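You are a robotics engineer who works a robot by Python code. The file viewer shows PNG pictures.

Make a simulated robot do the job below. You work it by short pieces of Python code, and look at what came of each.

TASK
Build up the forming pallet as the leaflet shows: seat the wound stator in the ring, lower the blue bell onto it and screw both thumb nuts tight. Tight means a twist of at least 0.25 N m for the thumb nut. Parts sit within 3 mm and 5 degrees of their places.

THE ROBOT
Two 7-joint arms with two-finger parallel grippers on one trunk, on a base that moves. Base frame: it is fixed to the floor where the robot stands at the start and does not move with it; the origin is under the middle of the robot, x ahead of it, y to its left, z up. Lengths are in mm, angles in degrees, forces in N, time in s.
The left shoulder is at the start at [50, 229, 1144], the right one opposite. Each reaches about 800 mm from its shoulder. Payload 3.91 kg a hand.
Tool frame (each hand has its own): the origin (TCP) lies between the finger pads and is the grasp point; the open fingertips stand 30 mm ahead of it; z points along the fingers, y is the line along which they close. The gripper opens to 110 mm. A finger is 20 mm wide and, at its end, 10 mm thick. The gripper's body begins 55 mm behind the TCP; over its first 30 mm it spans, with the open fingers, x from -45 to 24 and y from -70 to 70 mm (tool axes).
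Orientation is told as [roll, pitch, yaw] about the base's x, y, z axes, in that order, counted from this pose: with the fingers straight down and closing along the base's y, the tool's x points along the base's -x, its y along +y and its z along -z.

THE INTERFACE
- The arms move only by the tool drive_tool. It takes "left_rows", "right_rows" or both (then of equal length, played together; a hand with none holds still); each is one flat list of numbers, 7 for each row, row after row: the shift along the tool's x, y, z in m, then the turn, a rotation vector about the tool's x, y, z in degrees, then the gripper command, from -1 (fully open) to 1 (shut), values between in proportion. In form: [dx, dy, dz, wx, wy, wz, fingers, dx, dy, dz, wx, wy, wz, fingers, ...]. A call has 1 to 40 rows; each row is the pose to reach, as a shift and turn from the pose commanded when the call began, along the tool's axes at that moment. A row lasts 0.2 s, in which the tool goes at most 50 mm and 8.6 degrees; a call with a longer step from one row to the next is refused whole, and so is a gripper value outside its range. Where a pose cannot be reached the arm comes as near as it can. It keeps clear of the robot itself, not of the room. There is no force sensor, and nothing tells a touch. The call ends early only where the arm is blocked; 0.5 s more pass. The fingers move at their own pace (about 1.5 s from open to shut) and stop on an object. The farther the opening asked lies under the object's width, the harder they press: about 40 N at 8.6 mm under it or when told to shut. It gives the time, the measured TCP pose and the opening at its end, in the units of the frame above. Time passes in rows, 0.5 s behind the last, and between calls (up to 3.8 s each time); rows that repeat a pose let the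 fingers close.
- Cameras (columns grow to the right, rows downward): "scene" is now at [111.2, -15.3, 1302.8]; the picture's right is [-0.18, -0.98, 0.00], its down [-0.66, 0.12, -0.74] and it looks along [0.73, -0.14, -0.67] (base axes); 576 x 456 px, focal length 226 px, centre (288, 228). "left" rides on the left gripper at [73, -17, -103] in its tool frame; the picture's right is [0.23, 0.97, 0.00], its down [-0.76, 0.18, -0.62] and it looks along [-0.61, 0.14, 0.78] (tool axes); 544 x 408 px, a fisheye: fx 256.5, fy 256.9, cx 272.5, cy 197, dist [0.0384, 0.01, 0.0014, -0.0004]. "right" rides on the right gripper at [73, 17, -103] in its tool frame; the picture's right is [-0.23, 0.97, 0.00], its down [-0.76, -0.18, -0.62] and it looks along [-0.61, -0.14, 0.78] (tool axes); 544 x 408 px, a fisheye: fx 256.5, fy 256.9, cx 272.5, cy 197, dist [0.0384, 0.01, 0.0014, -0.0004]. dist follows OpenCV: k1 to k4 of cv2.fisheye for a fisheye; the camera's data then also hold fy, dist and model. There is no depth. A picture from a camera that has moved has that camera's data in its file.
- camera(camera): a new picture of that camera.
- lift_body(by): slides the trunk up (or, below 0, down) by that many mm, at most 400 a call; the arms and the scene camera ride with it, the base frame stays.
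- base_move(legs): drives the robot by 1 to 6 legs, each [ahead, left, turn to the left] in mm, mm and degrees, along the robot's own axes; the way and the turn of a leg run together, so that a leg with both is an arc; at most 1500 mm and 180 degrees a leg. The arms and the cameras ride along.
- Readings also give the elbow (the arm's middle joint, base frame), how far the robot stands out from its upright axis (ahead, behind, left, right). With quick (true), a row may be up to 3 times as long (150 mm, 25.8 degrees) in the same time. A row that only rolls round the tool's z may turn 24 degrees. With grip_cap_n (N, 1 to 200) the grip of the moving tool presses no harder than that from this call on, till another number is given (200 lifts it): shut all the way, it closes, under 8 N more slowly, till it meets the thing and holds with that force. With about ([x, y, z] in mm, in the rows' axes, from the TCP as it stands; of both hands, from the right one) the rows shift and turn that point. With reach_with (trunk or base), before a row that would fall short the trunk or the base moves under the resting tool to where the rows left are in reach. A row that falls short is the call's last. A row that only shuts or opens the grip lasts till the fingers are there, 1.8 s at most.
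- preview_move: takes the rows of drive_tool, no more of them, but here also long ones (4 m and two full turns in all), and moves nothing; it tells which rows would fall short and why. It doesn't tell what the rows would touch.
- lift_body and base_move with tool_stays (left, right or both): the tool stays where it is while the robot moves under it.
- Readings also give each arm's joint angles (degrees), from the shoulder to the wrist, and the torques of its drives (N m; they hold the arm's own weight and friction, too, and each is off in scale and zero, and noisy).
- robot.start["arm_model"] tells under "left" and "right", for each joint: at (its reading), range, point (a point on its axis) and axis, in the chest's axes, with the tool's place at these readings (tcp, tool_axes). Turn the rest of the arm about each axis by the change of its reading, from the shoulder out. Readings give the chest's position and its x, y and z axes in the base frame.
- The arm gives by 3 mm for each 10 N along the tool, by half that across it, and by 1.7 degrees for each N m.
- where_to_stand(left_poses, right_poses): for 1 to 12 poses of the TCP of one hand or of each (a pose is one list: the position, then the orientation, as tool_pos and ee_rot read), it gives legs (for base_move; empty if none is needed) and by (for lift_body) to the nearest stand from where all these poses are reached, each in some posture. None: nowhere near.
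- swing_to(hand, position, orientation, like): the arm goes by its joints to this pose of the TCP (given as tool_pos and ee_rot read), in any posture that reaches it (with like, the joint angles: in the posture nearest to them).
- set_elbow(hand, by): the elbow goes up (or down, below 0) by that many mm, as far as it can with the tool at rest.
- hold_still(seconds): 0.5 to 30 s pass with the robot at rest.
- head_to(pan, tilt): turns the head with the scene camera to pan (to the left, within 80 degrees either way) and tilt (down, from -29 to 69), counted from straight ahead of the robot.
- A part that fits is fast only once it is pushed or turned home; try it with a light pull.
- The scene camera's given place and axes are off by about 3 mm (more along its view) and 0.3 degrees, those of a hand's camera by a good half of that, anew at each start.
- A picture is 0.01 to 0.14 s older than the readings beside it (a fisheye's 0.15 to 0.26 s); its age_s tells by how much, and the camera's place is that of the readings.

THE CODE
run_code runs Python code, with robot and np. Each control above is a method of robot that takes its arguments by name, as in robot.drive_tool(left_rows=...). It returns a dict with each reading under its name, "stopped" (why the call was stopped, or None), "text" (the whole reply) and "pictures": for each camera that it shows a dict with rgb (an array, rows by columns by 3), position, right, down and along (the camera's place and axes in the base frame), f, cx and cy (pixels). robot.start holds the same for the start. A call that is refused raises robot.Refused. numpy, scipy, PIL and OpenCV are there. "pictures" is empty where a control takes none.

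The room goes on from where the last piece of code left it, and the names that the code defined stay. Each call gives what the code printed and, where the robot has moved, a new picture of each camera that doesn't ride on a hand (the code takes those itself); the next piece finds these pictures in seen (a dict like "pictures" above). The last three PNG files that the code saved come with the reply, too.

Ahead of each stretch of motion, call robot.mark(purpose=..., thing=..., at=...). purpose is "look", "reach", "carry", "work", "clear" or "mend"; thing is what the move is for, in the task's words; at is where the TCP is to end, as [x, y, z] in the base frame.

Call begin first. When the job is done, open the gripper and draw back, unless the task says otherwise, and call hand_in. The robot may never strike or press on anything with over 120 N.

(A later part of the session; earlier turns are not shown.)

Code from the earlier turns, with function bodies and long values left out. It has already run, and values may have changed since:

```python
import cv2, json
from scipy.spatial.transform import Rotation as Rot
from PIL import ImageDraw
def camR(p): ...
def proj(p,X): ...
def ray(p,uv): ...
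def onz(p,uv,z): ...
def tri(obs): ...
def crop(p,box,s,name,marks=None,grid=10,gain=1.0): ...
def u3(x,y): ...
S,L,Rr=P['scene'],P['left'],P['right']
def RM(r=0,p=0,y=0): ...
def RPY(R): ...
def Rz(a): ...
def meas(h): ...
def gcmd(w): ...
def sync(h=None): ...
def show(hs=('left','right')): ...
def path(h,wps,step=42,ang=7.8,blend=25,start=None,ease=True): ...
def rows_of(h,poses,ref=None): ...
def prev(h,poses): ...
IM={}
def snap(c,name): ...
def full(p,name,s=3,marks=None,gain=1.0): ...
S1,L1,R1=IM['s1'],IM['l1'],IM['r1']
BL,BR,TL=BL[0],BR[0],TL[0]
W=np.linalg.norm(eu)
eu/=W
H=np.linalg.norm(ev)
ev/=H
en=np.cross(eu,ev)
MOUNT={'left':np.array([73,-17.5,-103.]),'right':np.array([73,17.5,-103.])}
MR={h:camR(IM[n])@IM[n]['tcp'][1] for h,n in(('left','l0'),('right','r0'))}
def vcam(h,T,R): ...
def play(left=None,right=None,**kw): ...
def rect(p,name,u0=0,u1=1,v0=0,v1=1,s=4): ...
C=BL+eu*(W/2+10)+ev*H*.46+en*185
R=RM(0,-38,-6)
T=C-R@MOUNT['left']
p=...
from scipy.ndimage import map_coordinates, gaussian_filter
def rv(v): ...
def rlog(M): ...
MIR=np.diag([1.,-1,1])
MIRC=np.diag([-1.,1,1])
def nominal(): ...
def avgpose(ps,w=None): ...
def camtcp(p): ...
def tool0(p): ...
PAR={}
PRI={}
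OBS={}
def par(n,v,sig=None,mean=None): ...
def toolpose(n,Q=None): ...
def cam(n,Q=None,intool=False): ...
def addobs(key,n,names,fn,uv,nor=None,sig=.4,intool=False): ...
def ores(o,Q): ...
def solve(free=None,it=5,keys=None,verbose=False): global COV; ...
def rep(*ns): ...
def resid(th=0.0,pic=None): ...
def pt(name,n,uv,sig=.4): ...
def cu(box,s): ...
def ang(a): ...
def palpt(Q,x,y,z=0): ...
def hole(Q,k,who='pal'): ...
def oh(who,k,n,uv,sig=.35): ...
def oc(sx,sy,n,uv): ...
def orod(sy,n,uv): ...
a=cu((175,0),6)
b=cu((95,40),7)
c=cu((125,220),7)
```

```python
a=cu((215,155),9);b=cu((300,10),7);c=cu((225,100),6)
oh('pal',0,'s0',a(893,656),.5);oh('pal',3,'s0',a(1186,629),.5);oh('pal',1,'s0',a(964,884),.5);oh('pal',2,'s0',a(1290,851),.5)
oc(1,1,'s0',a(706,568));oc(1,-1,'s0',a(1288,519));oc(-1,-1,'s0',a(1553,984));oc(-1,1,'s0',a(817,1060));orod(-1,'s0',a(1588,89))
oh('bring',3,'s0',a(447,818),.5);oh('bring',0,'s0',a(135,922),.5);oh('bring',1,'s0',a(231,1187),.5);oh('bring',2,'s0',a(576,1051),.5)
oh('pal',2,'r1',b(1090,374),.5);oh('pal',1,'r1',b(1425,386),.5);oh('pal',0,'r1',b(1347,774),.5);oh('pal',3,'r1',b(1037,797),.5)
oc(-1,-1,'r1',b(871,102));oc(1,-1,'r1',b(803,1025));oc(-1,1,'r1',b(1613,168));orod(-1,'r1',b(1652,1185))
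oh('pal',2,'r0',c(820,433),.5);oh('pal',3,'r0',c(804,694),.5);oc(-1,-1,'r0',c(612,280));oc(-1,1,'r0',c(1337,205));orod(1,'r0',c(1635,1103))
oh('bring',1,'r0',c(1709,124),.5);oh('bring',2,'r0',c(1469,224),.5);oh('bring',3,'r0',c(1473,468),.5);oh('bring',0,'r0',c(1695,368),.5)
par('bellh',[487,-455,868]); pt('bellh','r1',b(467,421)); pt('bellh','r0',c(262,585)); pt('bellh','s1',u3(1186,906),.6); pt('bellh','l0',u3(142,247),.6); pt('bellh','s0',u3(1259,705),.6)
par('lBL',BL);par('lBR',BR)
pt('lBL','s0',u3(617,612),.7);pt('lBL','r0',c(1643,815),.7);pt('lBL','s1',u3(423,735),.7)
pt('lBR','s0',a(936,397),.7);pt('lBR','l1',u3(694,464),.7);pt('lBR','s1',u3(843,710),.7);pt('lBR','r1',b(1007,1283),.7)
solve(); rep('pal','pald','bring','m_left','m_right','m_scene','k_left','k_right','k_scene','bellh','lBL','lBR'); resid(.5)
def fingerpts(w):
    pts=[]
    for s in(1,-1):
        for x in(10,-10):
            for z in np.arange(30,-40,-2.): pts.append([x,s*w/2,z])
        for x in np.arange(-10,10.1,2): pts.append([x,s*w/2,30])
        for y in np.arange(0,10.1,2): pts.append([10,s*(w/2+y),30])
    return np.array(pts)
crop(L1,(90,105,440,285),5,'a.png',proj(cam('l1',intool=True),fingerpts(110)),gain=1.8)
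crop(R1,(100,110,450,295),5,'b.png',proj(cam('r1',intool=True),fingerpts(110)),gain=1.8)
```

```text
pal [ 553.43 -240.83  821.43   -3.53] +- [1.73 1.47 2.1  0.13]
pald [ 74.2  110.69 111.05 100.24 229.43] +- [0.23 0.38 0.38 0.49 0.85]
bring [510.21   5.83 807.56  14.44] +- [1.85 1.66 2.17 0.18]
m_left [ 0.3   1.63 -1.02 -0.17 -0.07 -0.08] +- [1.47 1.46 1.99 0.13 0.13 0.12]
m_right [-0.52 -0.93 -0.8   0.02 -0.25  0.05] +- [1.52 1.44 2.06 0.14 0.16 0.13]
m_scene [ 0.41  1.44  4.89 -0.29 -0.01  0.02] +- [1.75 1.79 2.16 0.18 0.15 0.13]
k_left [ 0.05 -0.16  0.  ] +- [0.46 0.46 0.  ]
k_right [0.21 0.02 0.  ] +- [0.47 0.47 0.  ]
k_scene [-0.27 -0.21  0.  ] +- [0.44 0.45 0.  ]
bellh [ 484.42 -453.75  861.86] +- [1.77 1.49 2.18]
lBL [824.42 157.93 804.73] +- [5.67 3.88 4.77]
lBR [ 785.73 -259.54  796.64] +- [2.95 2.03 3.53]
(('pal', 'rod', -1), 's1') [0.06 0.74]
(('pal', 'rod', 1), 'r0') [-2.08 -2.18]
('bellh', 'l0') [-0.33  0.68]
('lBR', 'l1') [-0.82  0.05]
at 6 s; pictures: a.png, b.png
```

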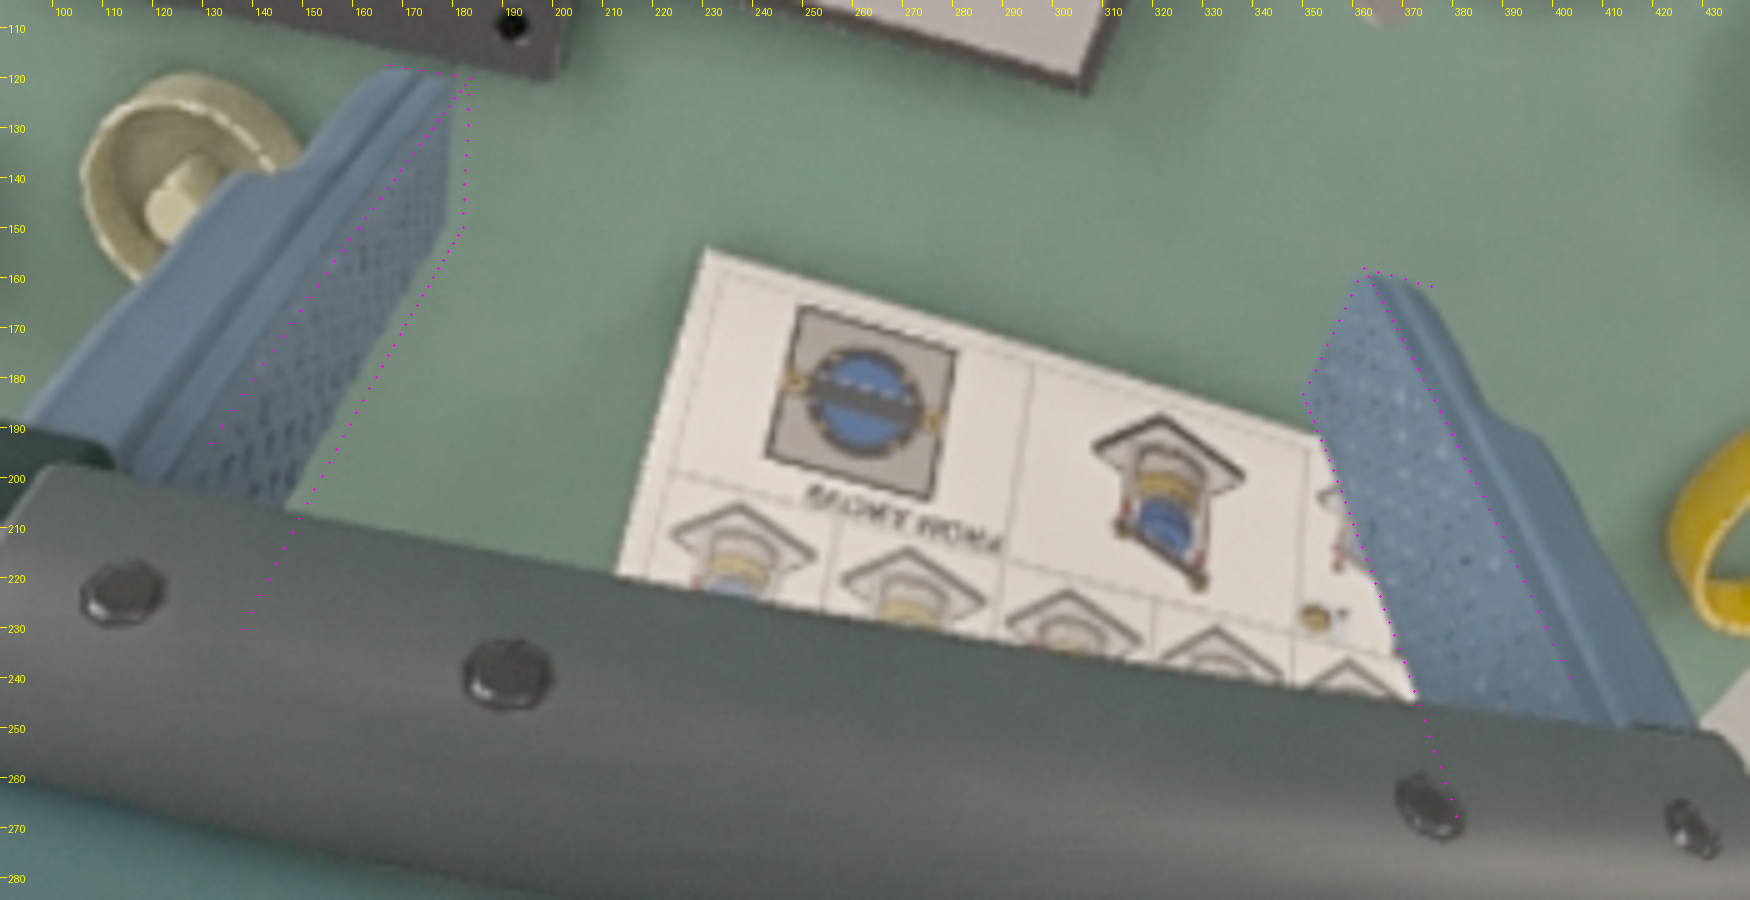

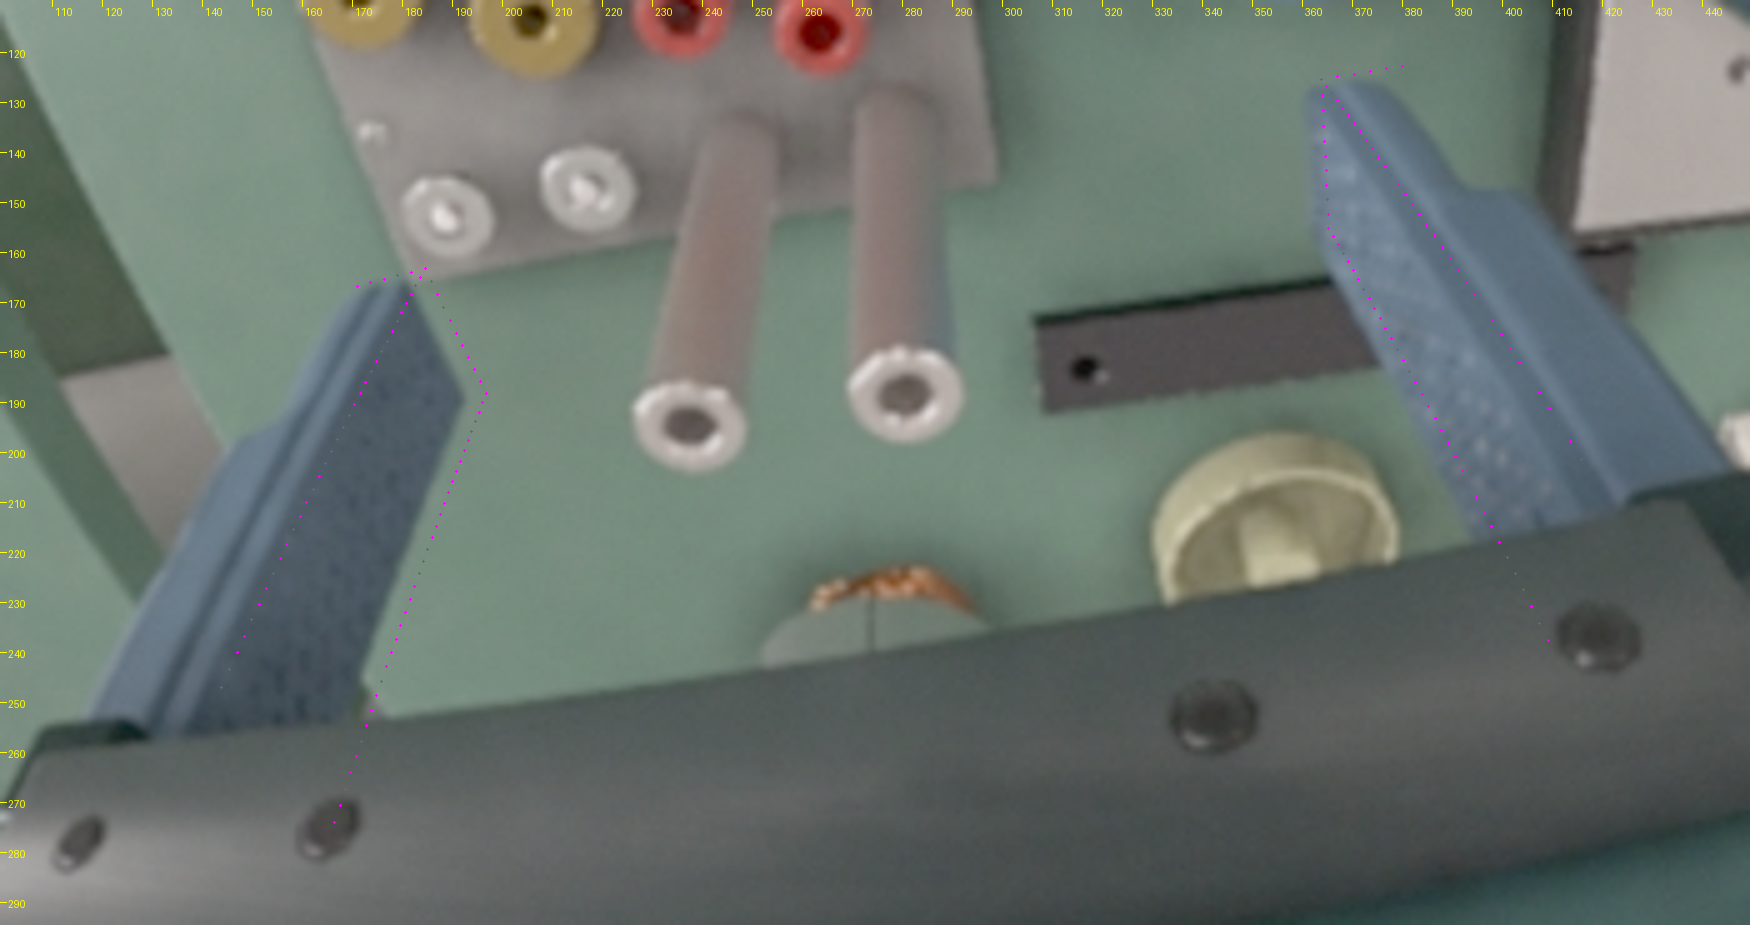

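```python
def edge_search(n,uv,nor,rad=3.,pol=None,minG=3.,tw=1.0):
    p=IM[n]
    if 'f32' not in p: p['f32']=[gaussian_filter(p['rgb'][...,k].astype(float),.5) for k in range(3)]
    t=np.arange(-rad-1,rad+1.01,.25); tan=np.c_[-nor[:,1],nor[:,0]]
    prof=0
    for o in(-tw,0,tw):
        X=uv[:,None,:]+t[None,:,None]*nor[:,None,:]+o*tan[:,None,:]
        prof=prof+np.stack([map_coordinates(ch,[X[...,1],X[...,0]],order=1,mode='nearest') for ch in p['f32']],-1)/3
    g=(prof[:,4:]-prof[:,:-4]); tt=t[2:-2]
    G=np.linalg.norm(g,axis=2)/1.73 if pol is None else np.maximum(g@(np.array(pol,float)/np.linalg.norm(pol))/1.73,0)
    k=np.argmax(G*np.exp(-.5*(tt/(rad*1.0))**2),1); off=np.zeros(len(uv)); ok=np.zeros(len(uv),bool)
    Hh,Ww=p['rgb'].shape[:2]
    for i,kk in enumerate(k):
        while 0<kk<len(tt)-1 and max(G[i,kk-1],G[i,kk+1])>G[i,kk]: kk+=1 if G[i,kk+1]>G[i,kk-1] else -1
        if kk<2 or kk>len(tt)-3 or G[i,kk]<minG: continue
        lo=kk;hi=kk; th=.6*G[i,kk]
        while lo>0 and th<G[i,lo-1]<=G[i,lo]*1.05: lo-=1
        while hi<len(tt)-1 and th<G[i,hi+1]<=G[i,hi]*1.05: hi+=1
        w=G[i,lo:hi+1]-th; off[i]=(w@tt[lo:hi+1])/w.sum(); ok[i]=2<uv[i,0]<Ww-3 and 2<uv[i,1]<Hh-3
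    return uv+nor*off[:,None],ok
EDG={}
def edge(key,n,names,curve,ts,rad=3.,pol=None,sig=1.0,intool=False,mask=None,minG=3.,out=None):
    """curve(Q,cam,ts)->Nx3 ; out(Q,cam,ts): 3D points on the 'inner' side, so that normal points away from them"""
    EDG[(key,n)]=dict(key=key,n=n,names=names,curve=curve,ts=ts,rad=rad,pol=pol,sig=sig,intool=intool,mask=mask,minG=minG,out=out)
    ts=np.array(ts,float); c=cam(n,intool=intool); uv=proj(c,curve(PAR,c,ts)); d=proj(c,curve(PAR,c,ts+.01))-uv
    nor=np.c_[d[:,1],-d[:,0]]; nor/=np.linalg.norm(nor,axis=1)[:,None]+1e-12
    if out is not None: nor*=np.sign(((uv-proj(c,out(PAR,c,ts)))*nor).sum(1))[:,None]
    e,ok=edge_search(n,uv,nor,rad,pol,minG)
    if mask is not None: ok&=mask(uv)
    if ok.sum()<2: OBS.pop((key,n),None); return
    tk=ts[ok]; addobs(key,n,names,lambda Q,c:curve(Q,c,tk),e[ok],nor[ok],sig,intool); OBS[(key,n)]['rob']=.5
def reedge(sel=lambda k:True,rad=None):
    for k,e in list(EDG.items()):
        if sel(k):
            e=dict(e)
            if rad: e['rad']=rad
            edge(**e)
def view(n,box,s,name,gain=1.5,extra=None,sel=lambda k:True):
    im=crop(IM[n],box,s,None,gain=gain); d=ImageDraw.Draw(im)
    def dot(uv,col):
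        for u,v in uv:
            X=(u-int(box[0])+.5)*s;Y=(v-int(box[1])+.5)*s; d.ellipse([X-1,Y-1,X+1,Y+1],fill=col)
    for k,o in OBS.items():
        if k[1]==n and sel(k):
            c=cam(n,intool=o['intool']); dot(o['uv'],(0,255,0)); dot(proj(c,o['fn'](PAR,c)),(255,0,255))
    if extra is not None: dot(proj(cam(n),extra),(0,255,255))
    if name: im.save(name)
    return im
par('fing',[0,10,30],[.5,.4,.3]); par('gs',[22,-62,25,45],[10,10,10,10])
def fing_edges(n,w,rad=4.5):
    for s in(1,-1):
        edge(('f tipx',s),n,['fing'],lambda Q,c,t,s=s:np.c_[t,0*t+s*(w/2+Q['fing'][0]),0*t+Q['fing'][2]],np.arange(-7,7.1,2),rad,intool=True,sig=.7)
        edge(('f far',s),n,['fing'],lambda Q,c,t,s=s:np.c_[0*t-Q['fing'][1],0*t+s*(w/2+Q['fing'][0]),t],np.arange(0,26,3),rad,intool=True,sig=.7)
        edge(('f tipy',s),n,['fing'],lambda Q,c,t,s=s:np.c_[0*t+Q['fing'][1],s*(w/2+t),0*t+Q['fing'][2]],np.arange(2,6.1,2),rad,intool=True,sig=1.2)
for n in('l0','l1','r0','r1'): fing_edges(n,110)
a=cu((90,105),5);b=cu((100,110),5)
def ogs(n,k,uv,intool=True,sig=.6):
    s=np.sign(k); addobs(('gs',k),n,['gs'],lambda Q,c:np.array([[Q['gs'][0],s*Q['gs'][1+abs(k)],Q['gs'][1]]]),uv,sig=sig,intool=intool)
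for k,uv in((-2,a(122,594)),(-1,a(507,676)),(1,a(1429,808)),(2,a(1692,830))): ogs('l1',k,uv)
for k,uv in((-2,b(79,844)),(-1,b(328,829)),(1,b(1214,717)),(2,b(1598,638))): ogs('r1',k,uv)
a=cu((190,105),10)
for k,uv in((2,a(386,189)),(1,a(568,180)),(-1,a(996,152)),(-2,a(1167,142))):
    s=np.sign(k)
    addobs(('gs',k),'s0',['gs','n_l0'],lambda Q,c,s=s,k=k:(lambda T,R:(T+R@np.array([Q['gs'][0],s*Q['gs'][1+abs(k)],Q['gs'][1]]))[None])(*toolpose('l0',Q)),uv,sig=.4)
OBS.pop((('pal','rod',1),'r0'))
solve(); reedge(rad=2.5); solve()
rep('pal','pald','bring','m_left','m_right','m_scene','k_left','k_right','k_scene','bellh','fing','gs'); resid(.45)
view('l1',(90,105,440,285),5,'a.png');view('r1',(100,110,450,295),5,'b.png')
```

```text
pal [ 553.67 -238.5   820.96   -3.46] +- [0.7  0.4  1.36 0.1 ]
pald [ 74.05 110.56 110.87 100.   229.31] +- [0.19 0.33 0.32 0.39 0.75]
bring [510.09   7.66 807.7   14.5 ] +- [0.81 0.68 1.45 0.16]
m_left [ 0.83  1.34  0.69 -0.17  0.08 -0.08] +- [0.21 0.33 0.91 0.12 0.12 0.06]
m_right [ 1.81 -2.01 -1.08 -0.06 -0.23  0.02] +- [0.23 0.33 0.92 0.13 0.11 0.07]
m_scene [-1.96  0.87  5.58 -0.36  0.   -0.02] +- [0.82 1.1  1.35 0.16 0.13 0.11]
k_left [-0.17 -0.24 -0.  ] +- [0.45 0.45 0.  ]
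k_right [ 0.14 -0.05  0.  ] +- [0.46 0.45 0.  ]
k_scene [-0.25 -0.35  0.  ] +- [0.43 0.42 0.  ]
bellh [ 484.76 -451.37  861.52] +- [0.84 0.54 1.51]
fing [ 0.3   9.71 29.97] +- [0.32 0.12 0.3 ]
gs [ 22.69 -63.14  25.08  45.69] +- [0.42 0.72 0.2  0.33]
(('pal', 'rod', 1), 'l1') [ 1.05 -0.09]
(('pal', 'rod', -1), 's1') [0.03 0.92]
('bellh', 'l0') [-0.81  0.56]
('lBR', 'l1') [-1.16  0.16]
(('f tipx', 1), 'l0') rms 0.69 med 0.19 n 8
(('f tipy', 1), 'l0') rms 1.34 med -0.05 n 3
(('f far', 1), 'l1') rms 0.51 med -0.00 n 8
(('f tipy', -1), 'r0') rms 0.92 med -0.27 n 3
(('f tipx', 1), 'r1') rms 1.15 med 0.09 n 8
(('f tipy', -1), 'r1') rms 0.57 med -0.02 n 3
at 6 s; pictures: a.png, b.png
```

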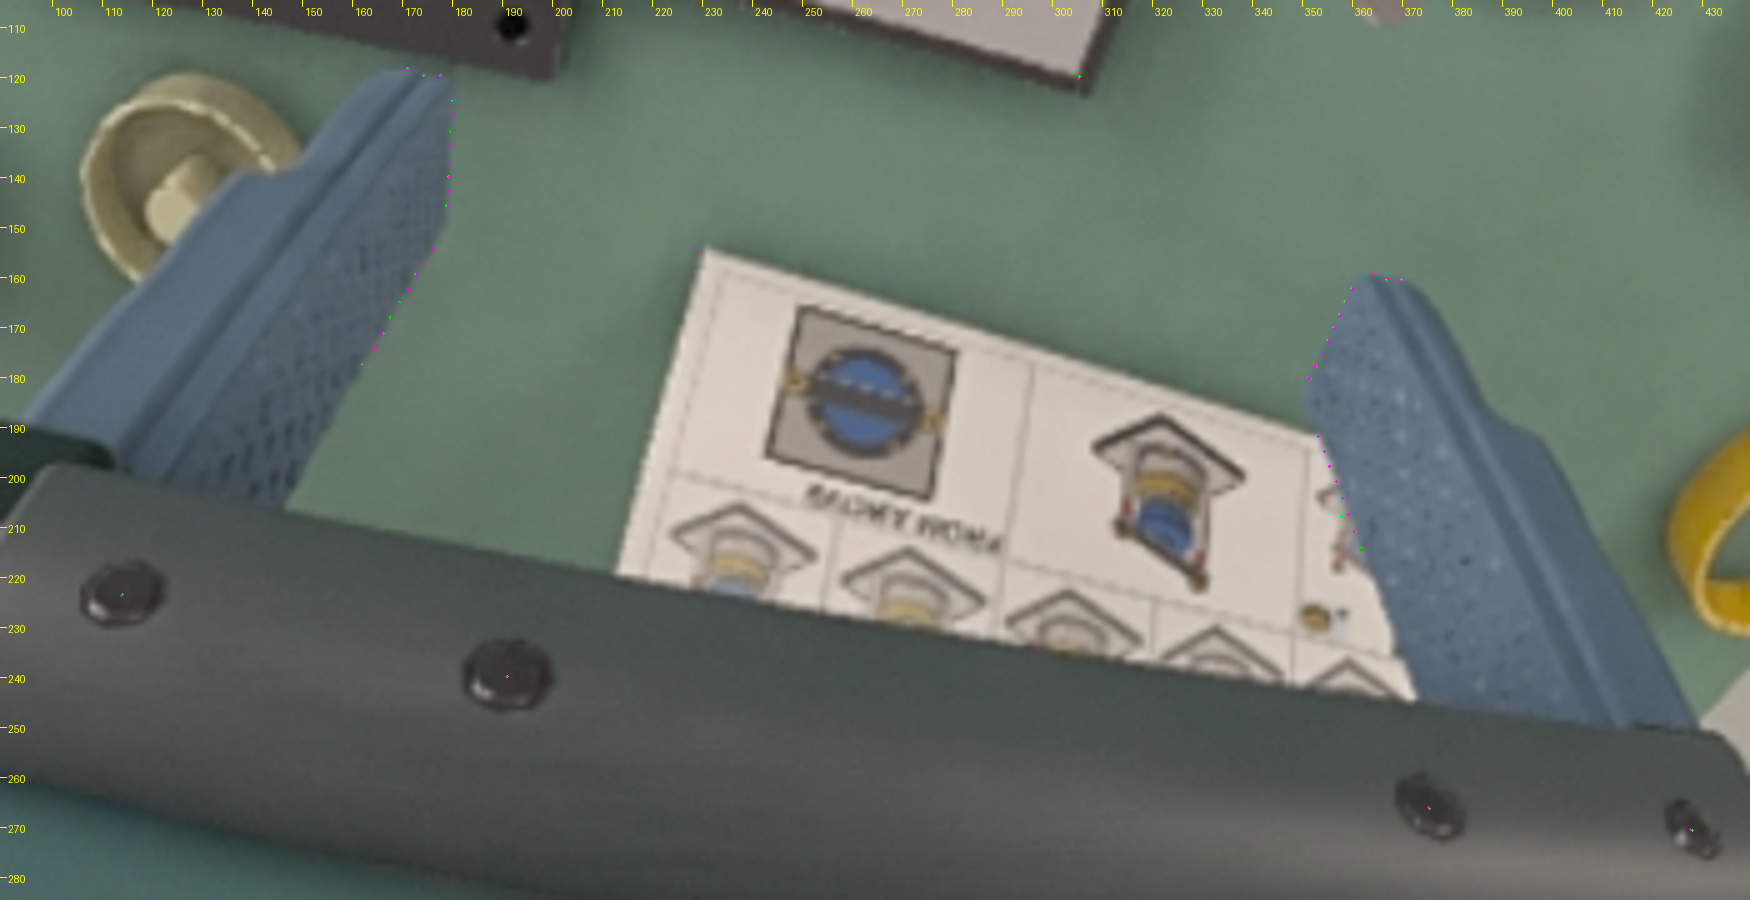

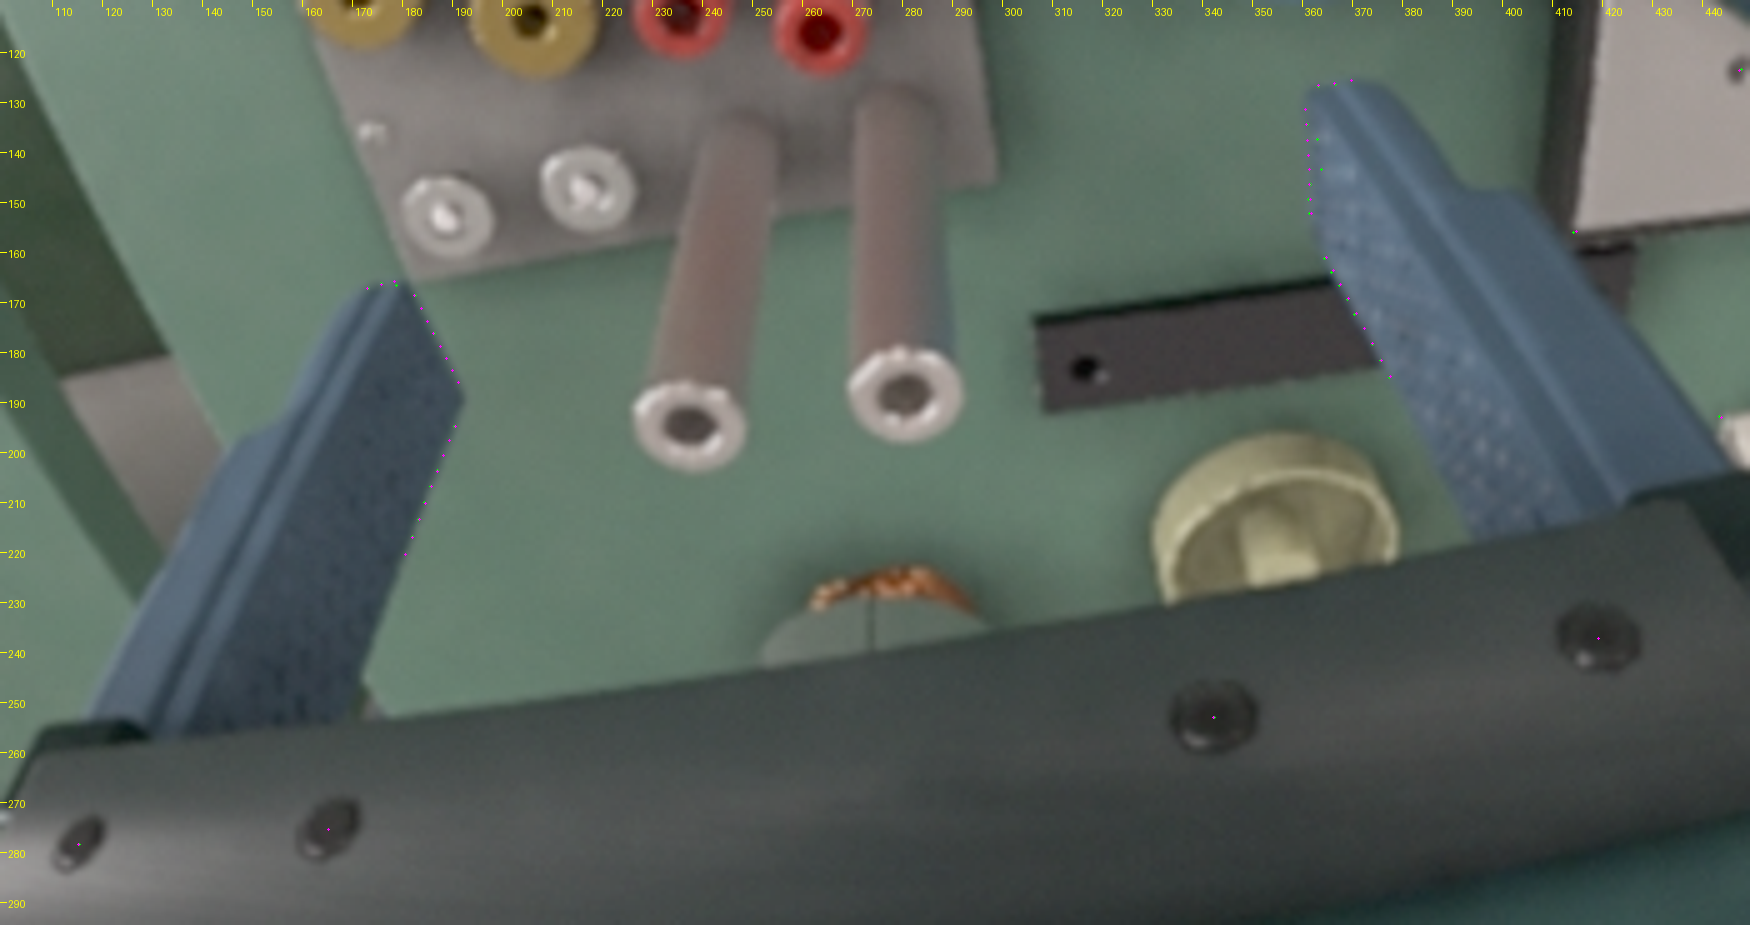

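```python
def circ(key,n,names,cf,rf,part='all',rad=2.5,pol=None,sig=1.0,step=8,mask=None,amin=None,intool=False,marg=.05,minG=3.,Rf=None):
    """part: 'away' = where outward normal points away from camera, 'toward' = toward camera"""
    c=cam(n,intool=intool); ts=np.arange(0,360,step) if amin is None else np.arange(amin[0],amin[1],step)
    Rm=(lambda Q:np.eye(3)) if Rf is None else Rf
    X=cf(PAR)+rf(PAR)*ang(ts)@Rm(PAR).T; v=c['position']-X; v/=np.linalg.norm(v,axis=1)[:,None]; d=(v*(ang(ts)@Rm(PAR).T)).sum(1)
    if part=='away': ts=ts[d<-0.0]
    if part=='toward': ts=ts[d>marg]
    if part=='faraway': ts=ts[d<-marg]
    if part=='nearall': ts=ts[d>0]
    if len(ts)<2: return
    edge(key,n,names,lambda Q,c,t:cf(Q)+rf(Q)*ang(t)@Rm(Q).T,ts,rad,pol,sig,intool,mask,minG,out=lambda Q,c,t:np.tile(cf(Q),(len(t),1)))
def sil(key,n,names,cf,rf,zs,rad=2.5,pol=None,sig=1.0,mask=None,intool=False,sides=(1,-1),minG=3.,Rf=None):
    Rm=(lambda Q:np.eye(3)) if Rf is None else Rf
    for s in sides:
        def cv(Q,c,t,s=s):
            C=cf(Q);r=rf(Q);M=Rm(Q);v=(M.T@(c['position']-C))[:2];D=np.linalg.norm(v);a=np.arctan2(v[1],v[0])+s*np.arccos(min(r/D,1))
            return C+np.c_[0*t+r*np.cos(a),0*t+r*np.sin(a),t]@M.T
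        edge((key,s),n,names,cv,zs,rad,pol,sig,intool,mask,minG,out=lambda Q,c,t:cf(Q)+np.c_[0*t,0*t,t]@Rm(Q).T)
def V(*a): return np.array(a,float)
def xyz(xy,z): return np.array([xy[0],xy[1],float(np.squeeze(z))])
par('zt',[801]); par('brd',[83,50])
def notfinger(n):
    p=IM[n]; a=p['rgb'].astype(int); m=((a[...,2]>a[...,0]+18)&(a[...,2]>a[...,1]+5)).astype(np.uint8); m=cv2.dilate(m,np.ones((7,7),np.uint8))
    return lambda uv:m[np.clip(np.round(uv[:,1]).astype(int),0,m.shape[0]-1),np.clip(np.round(uv[:,0]).astype(int),0,m.shape[1]-1)]==0
def bring_edges(n,who='bring',zb=lambda Q:Q['zt'],rad=3.,mask=None):
    circ((who,'ot'),n,[who,'brd'],lambda Q:Q[who][:3],lambda Q:Q['brd'][0],'away',rad,pol=[1,1,1],mask=mask)
    circ((who,'it'),n,[who,'brd'],lambda Q:Q[who][:3],lambda Q:Q['brd'][1],'nearall',rad,pol=[-1,-1,-1],mask=mask)
    circ((who,'ob'),n,[who,'brd','zt'],lambda Q:xyz(Q[who],zb(Q)),lambda Q:Q['brd'][0],'toward',rad,pol=[1,1,1],mask=mask)
    circ((who,'ib'),n,[who,'brd','zt'],lambda Q:xyz(Q[who],zb(Q)),lambda Q:Q['brd'][1],'faraway',rad,pol=[-1,-1,-1],mask=mask)
for n in('s0','s1','l0','l1','r0'): bring_edges(n)
par('boss',[49,12])
for n in('s0','s1','l1','r1'):
    circ(('boss','t'),n,['pal','boss'],lambda Q:Q['pal'][:3]+V(0,0,Q['boss'][1]),lambda Q:Q['boss'][0],'away',2.,pol=[-1,-1,-1] if n[0]!='l' else None,sig=2)
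    circ(('boss','b'),n,['pal','boss'],lambda Q:Q['pal'][:3],lambda Q:Q['boss'][0],'toward',2.,pol=[1,1,1],sig=2,marg=.2)
fr=['bring','brd','zt','boss']
solve(fr); reedge(lambda k:k[0][0] in('bring','boss'),2.); solve()
rep('pal','pald','bring','brd','zt','boss'); resid(.6)
view('s1',(125,220,365,400),7,'a.png');view('l1',(175,0,455,130),6,'b.png')
crop(S1,(10,225,125,385),9,'c.png',gain=1.3)
```

```text
pal [ 553.76 -238.56  821.09   -3.48] +- [0.69 0.39 1.32 0.1 ]
pald [ 74.04 110.56 110.83  99.91 229.18] +- [0.19 0.33 0.32 0.38 0.73]
bring [510.41   7.52 807.41  14.48] +- [0.78 0.63 1.37 0.16]
brd [83.78 49.83] +- [0.27 0.24]
zt [798.59] +- [1.44]
boss [49.33 14.58] +- [0.54 1.53]
(('pal', 'rod', 1), 'l1') [ 0.89 -0.06]
(('pal', 'rod', -1), 's1') [0.   0.93]
('bellh', 'l0') [-0.76  0.58]
('lBR', 'l1') [-1.2   0.16]
(('f tipx', 1), 'l0') rms 0.69 med 0.18 n 8
(('f tipy', 1), 'l0') rms 1.33 med -0.04 n 3
(('f tipy', -1), 'r0') rms 0.92 med -0.27 n 3
(('f tipx', 1), 'r1') rms 1.15 med 0.09 n 8
(('bring', 'ob'), 's0') rms 0.72 med 0.03 n 19
(('bring', 'ob'), 's1') rms 0.85 med -0.07 n 15
(('bring', 'ob'), 'l0') rms 0.93 med 0.05 n 13
(('bring', 'ib'), 'l0') rms 0.64 med 0.20 n 24
(('bring', 'it'), 'l1') rms 0.66 med -0.10 n 19
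(('bring', 'ob'), 'l1') rms 0.64 med -0.46 n 12
(('bring', 'ib'), 'l1') rms 0.62 med -0.06 n 23
(('boss', 'b'), 's1') rms 0.95 med -0.76 n 13
(('boss', 't'), 'r1') rms 0.61 med -0.15 n 16
(('boss', 'b'), 'r1') rms 1.01 med -0.79 n 8
at 6 s; pictures: a.png, b.png, c.png
```

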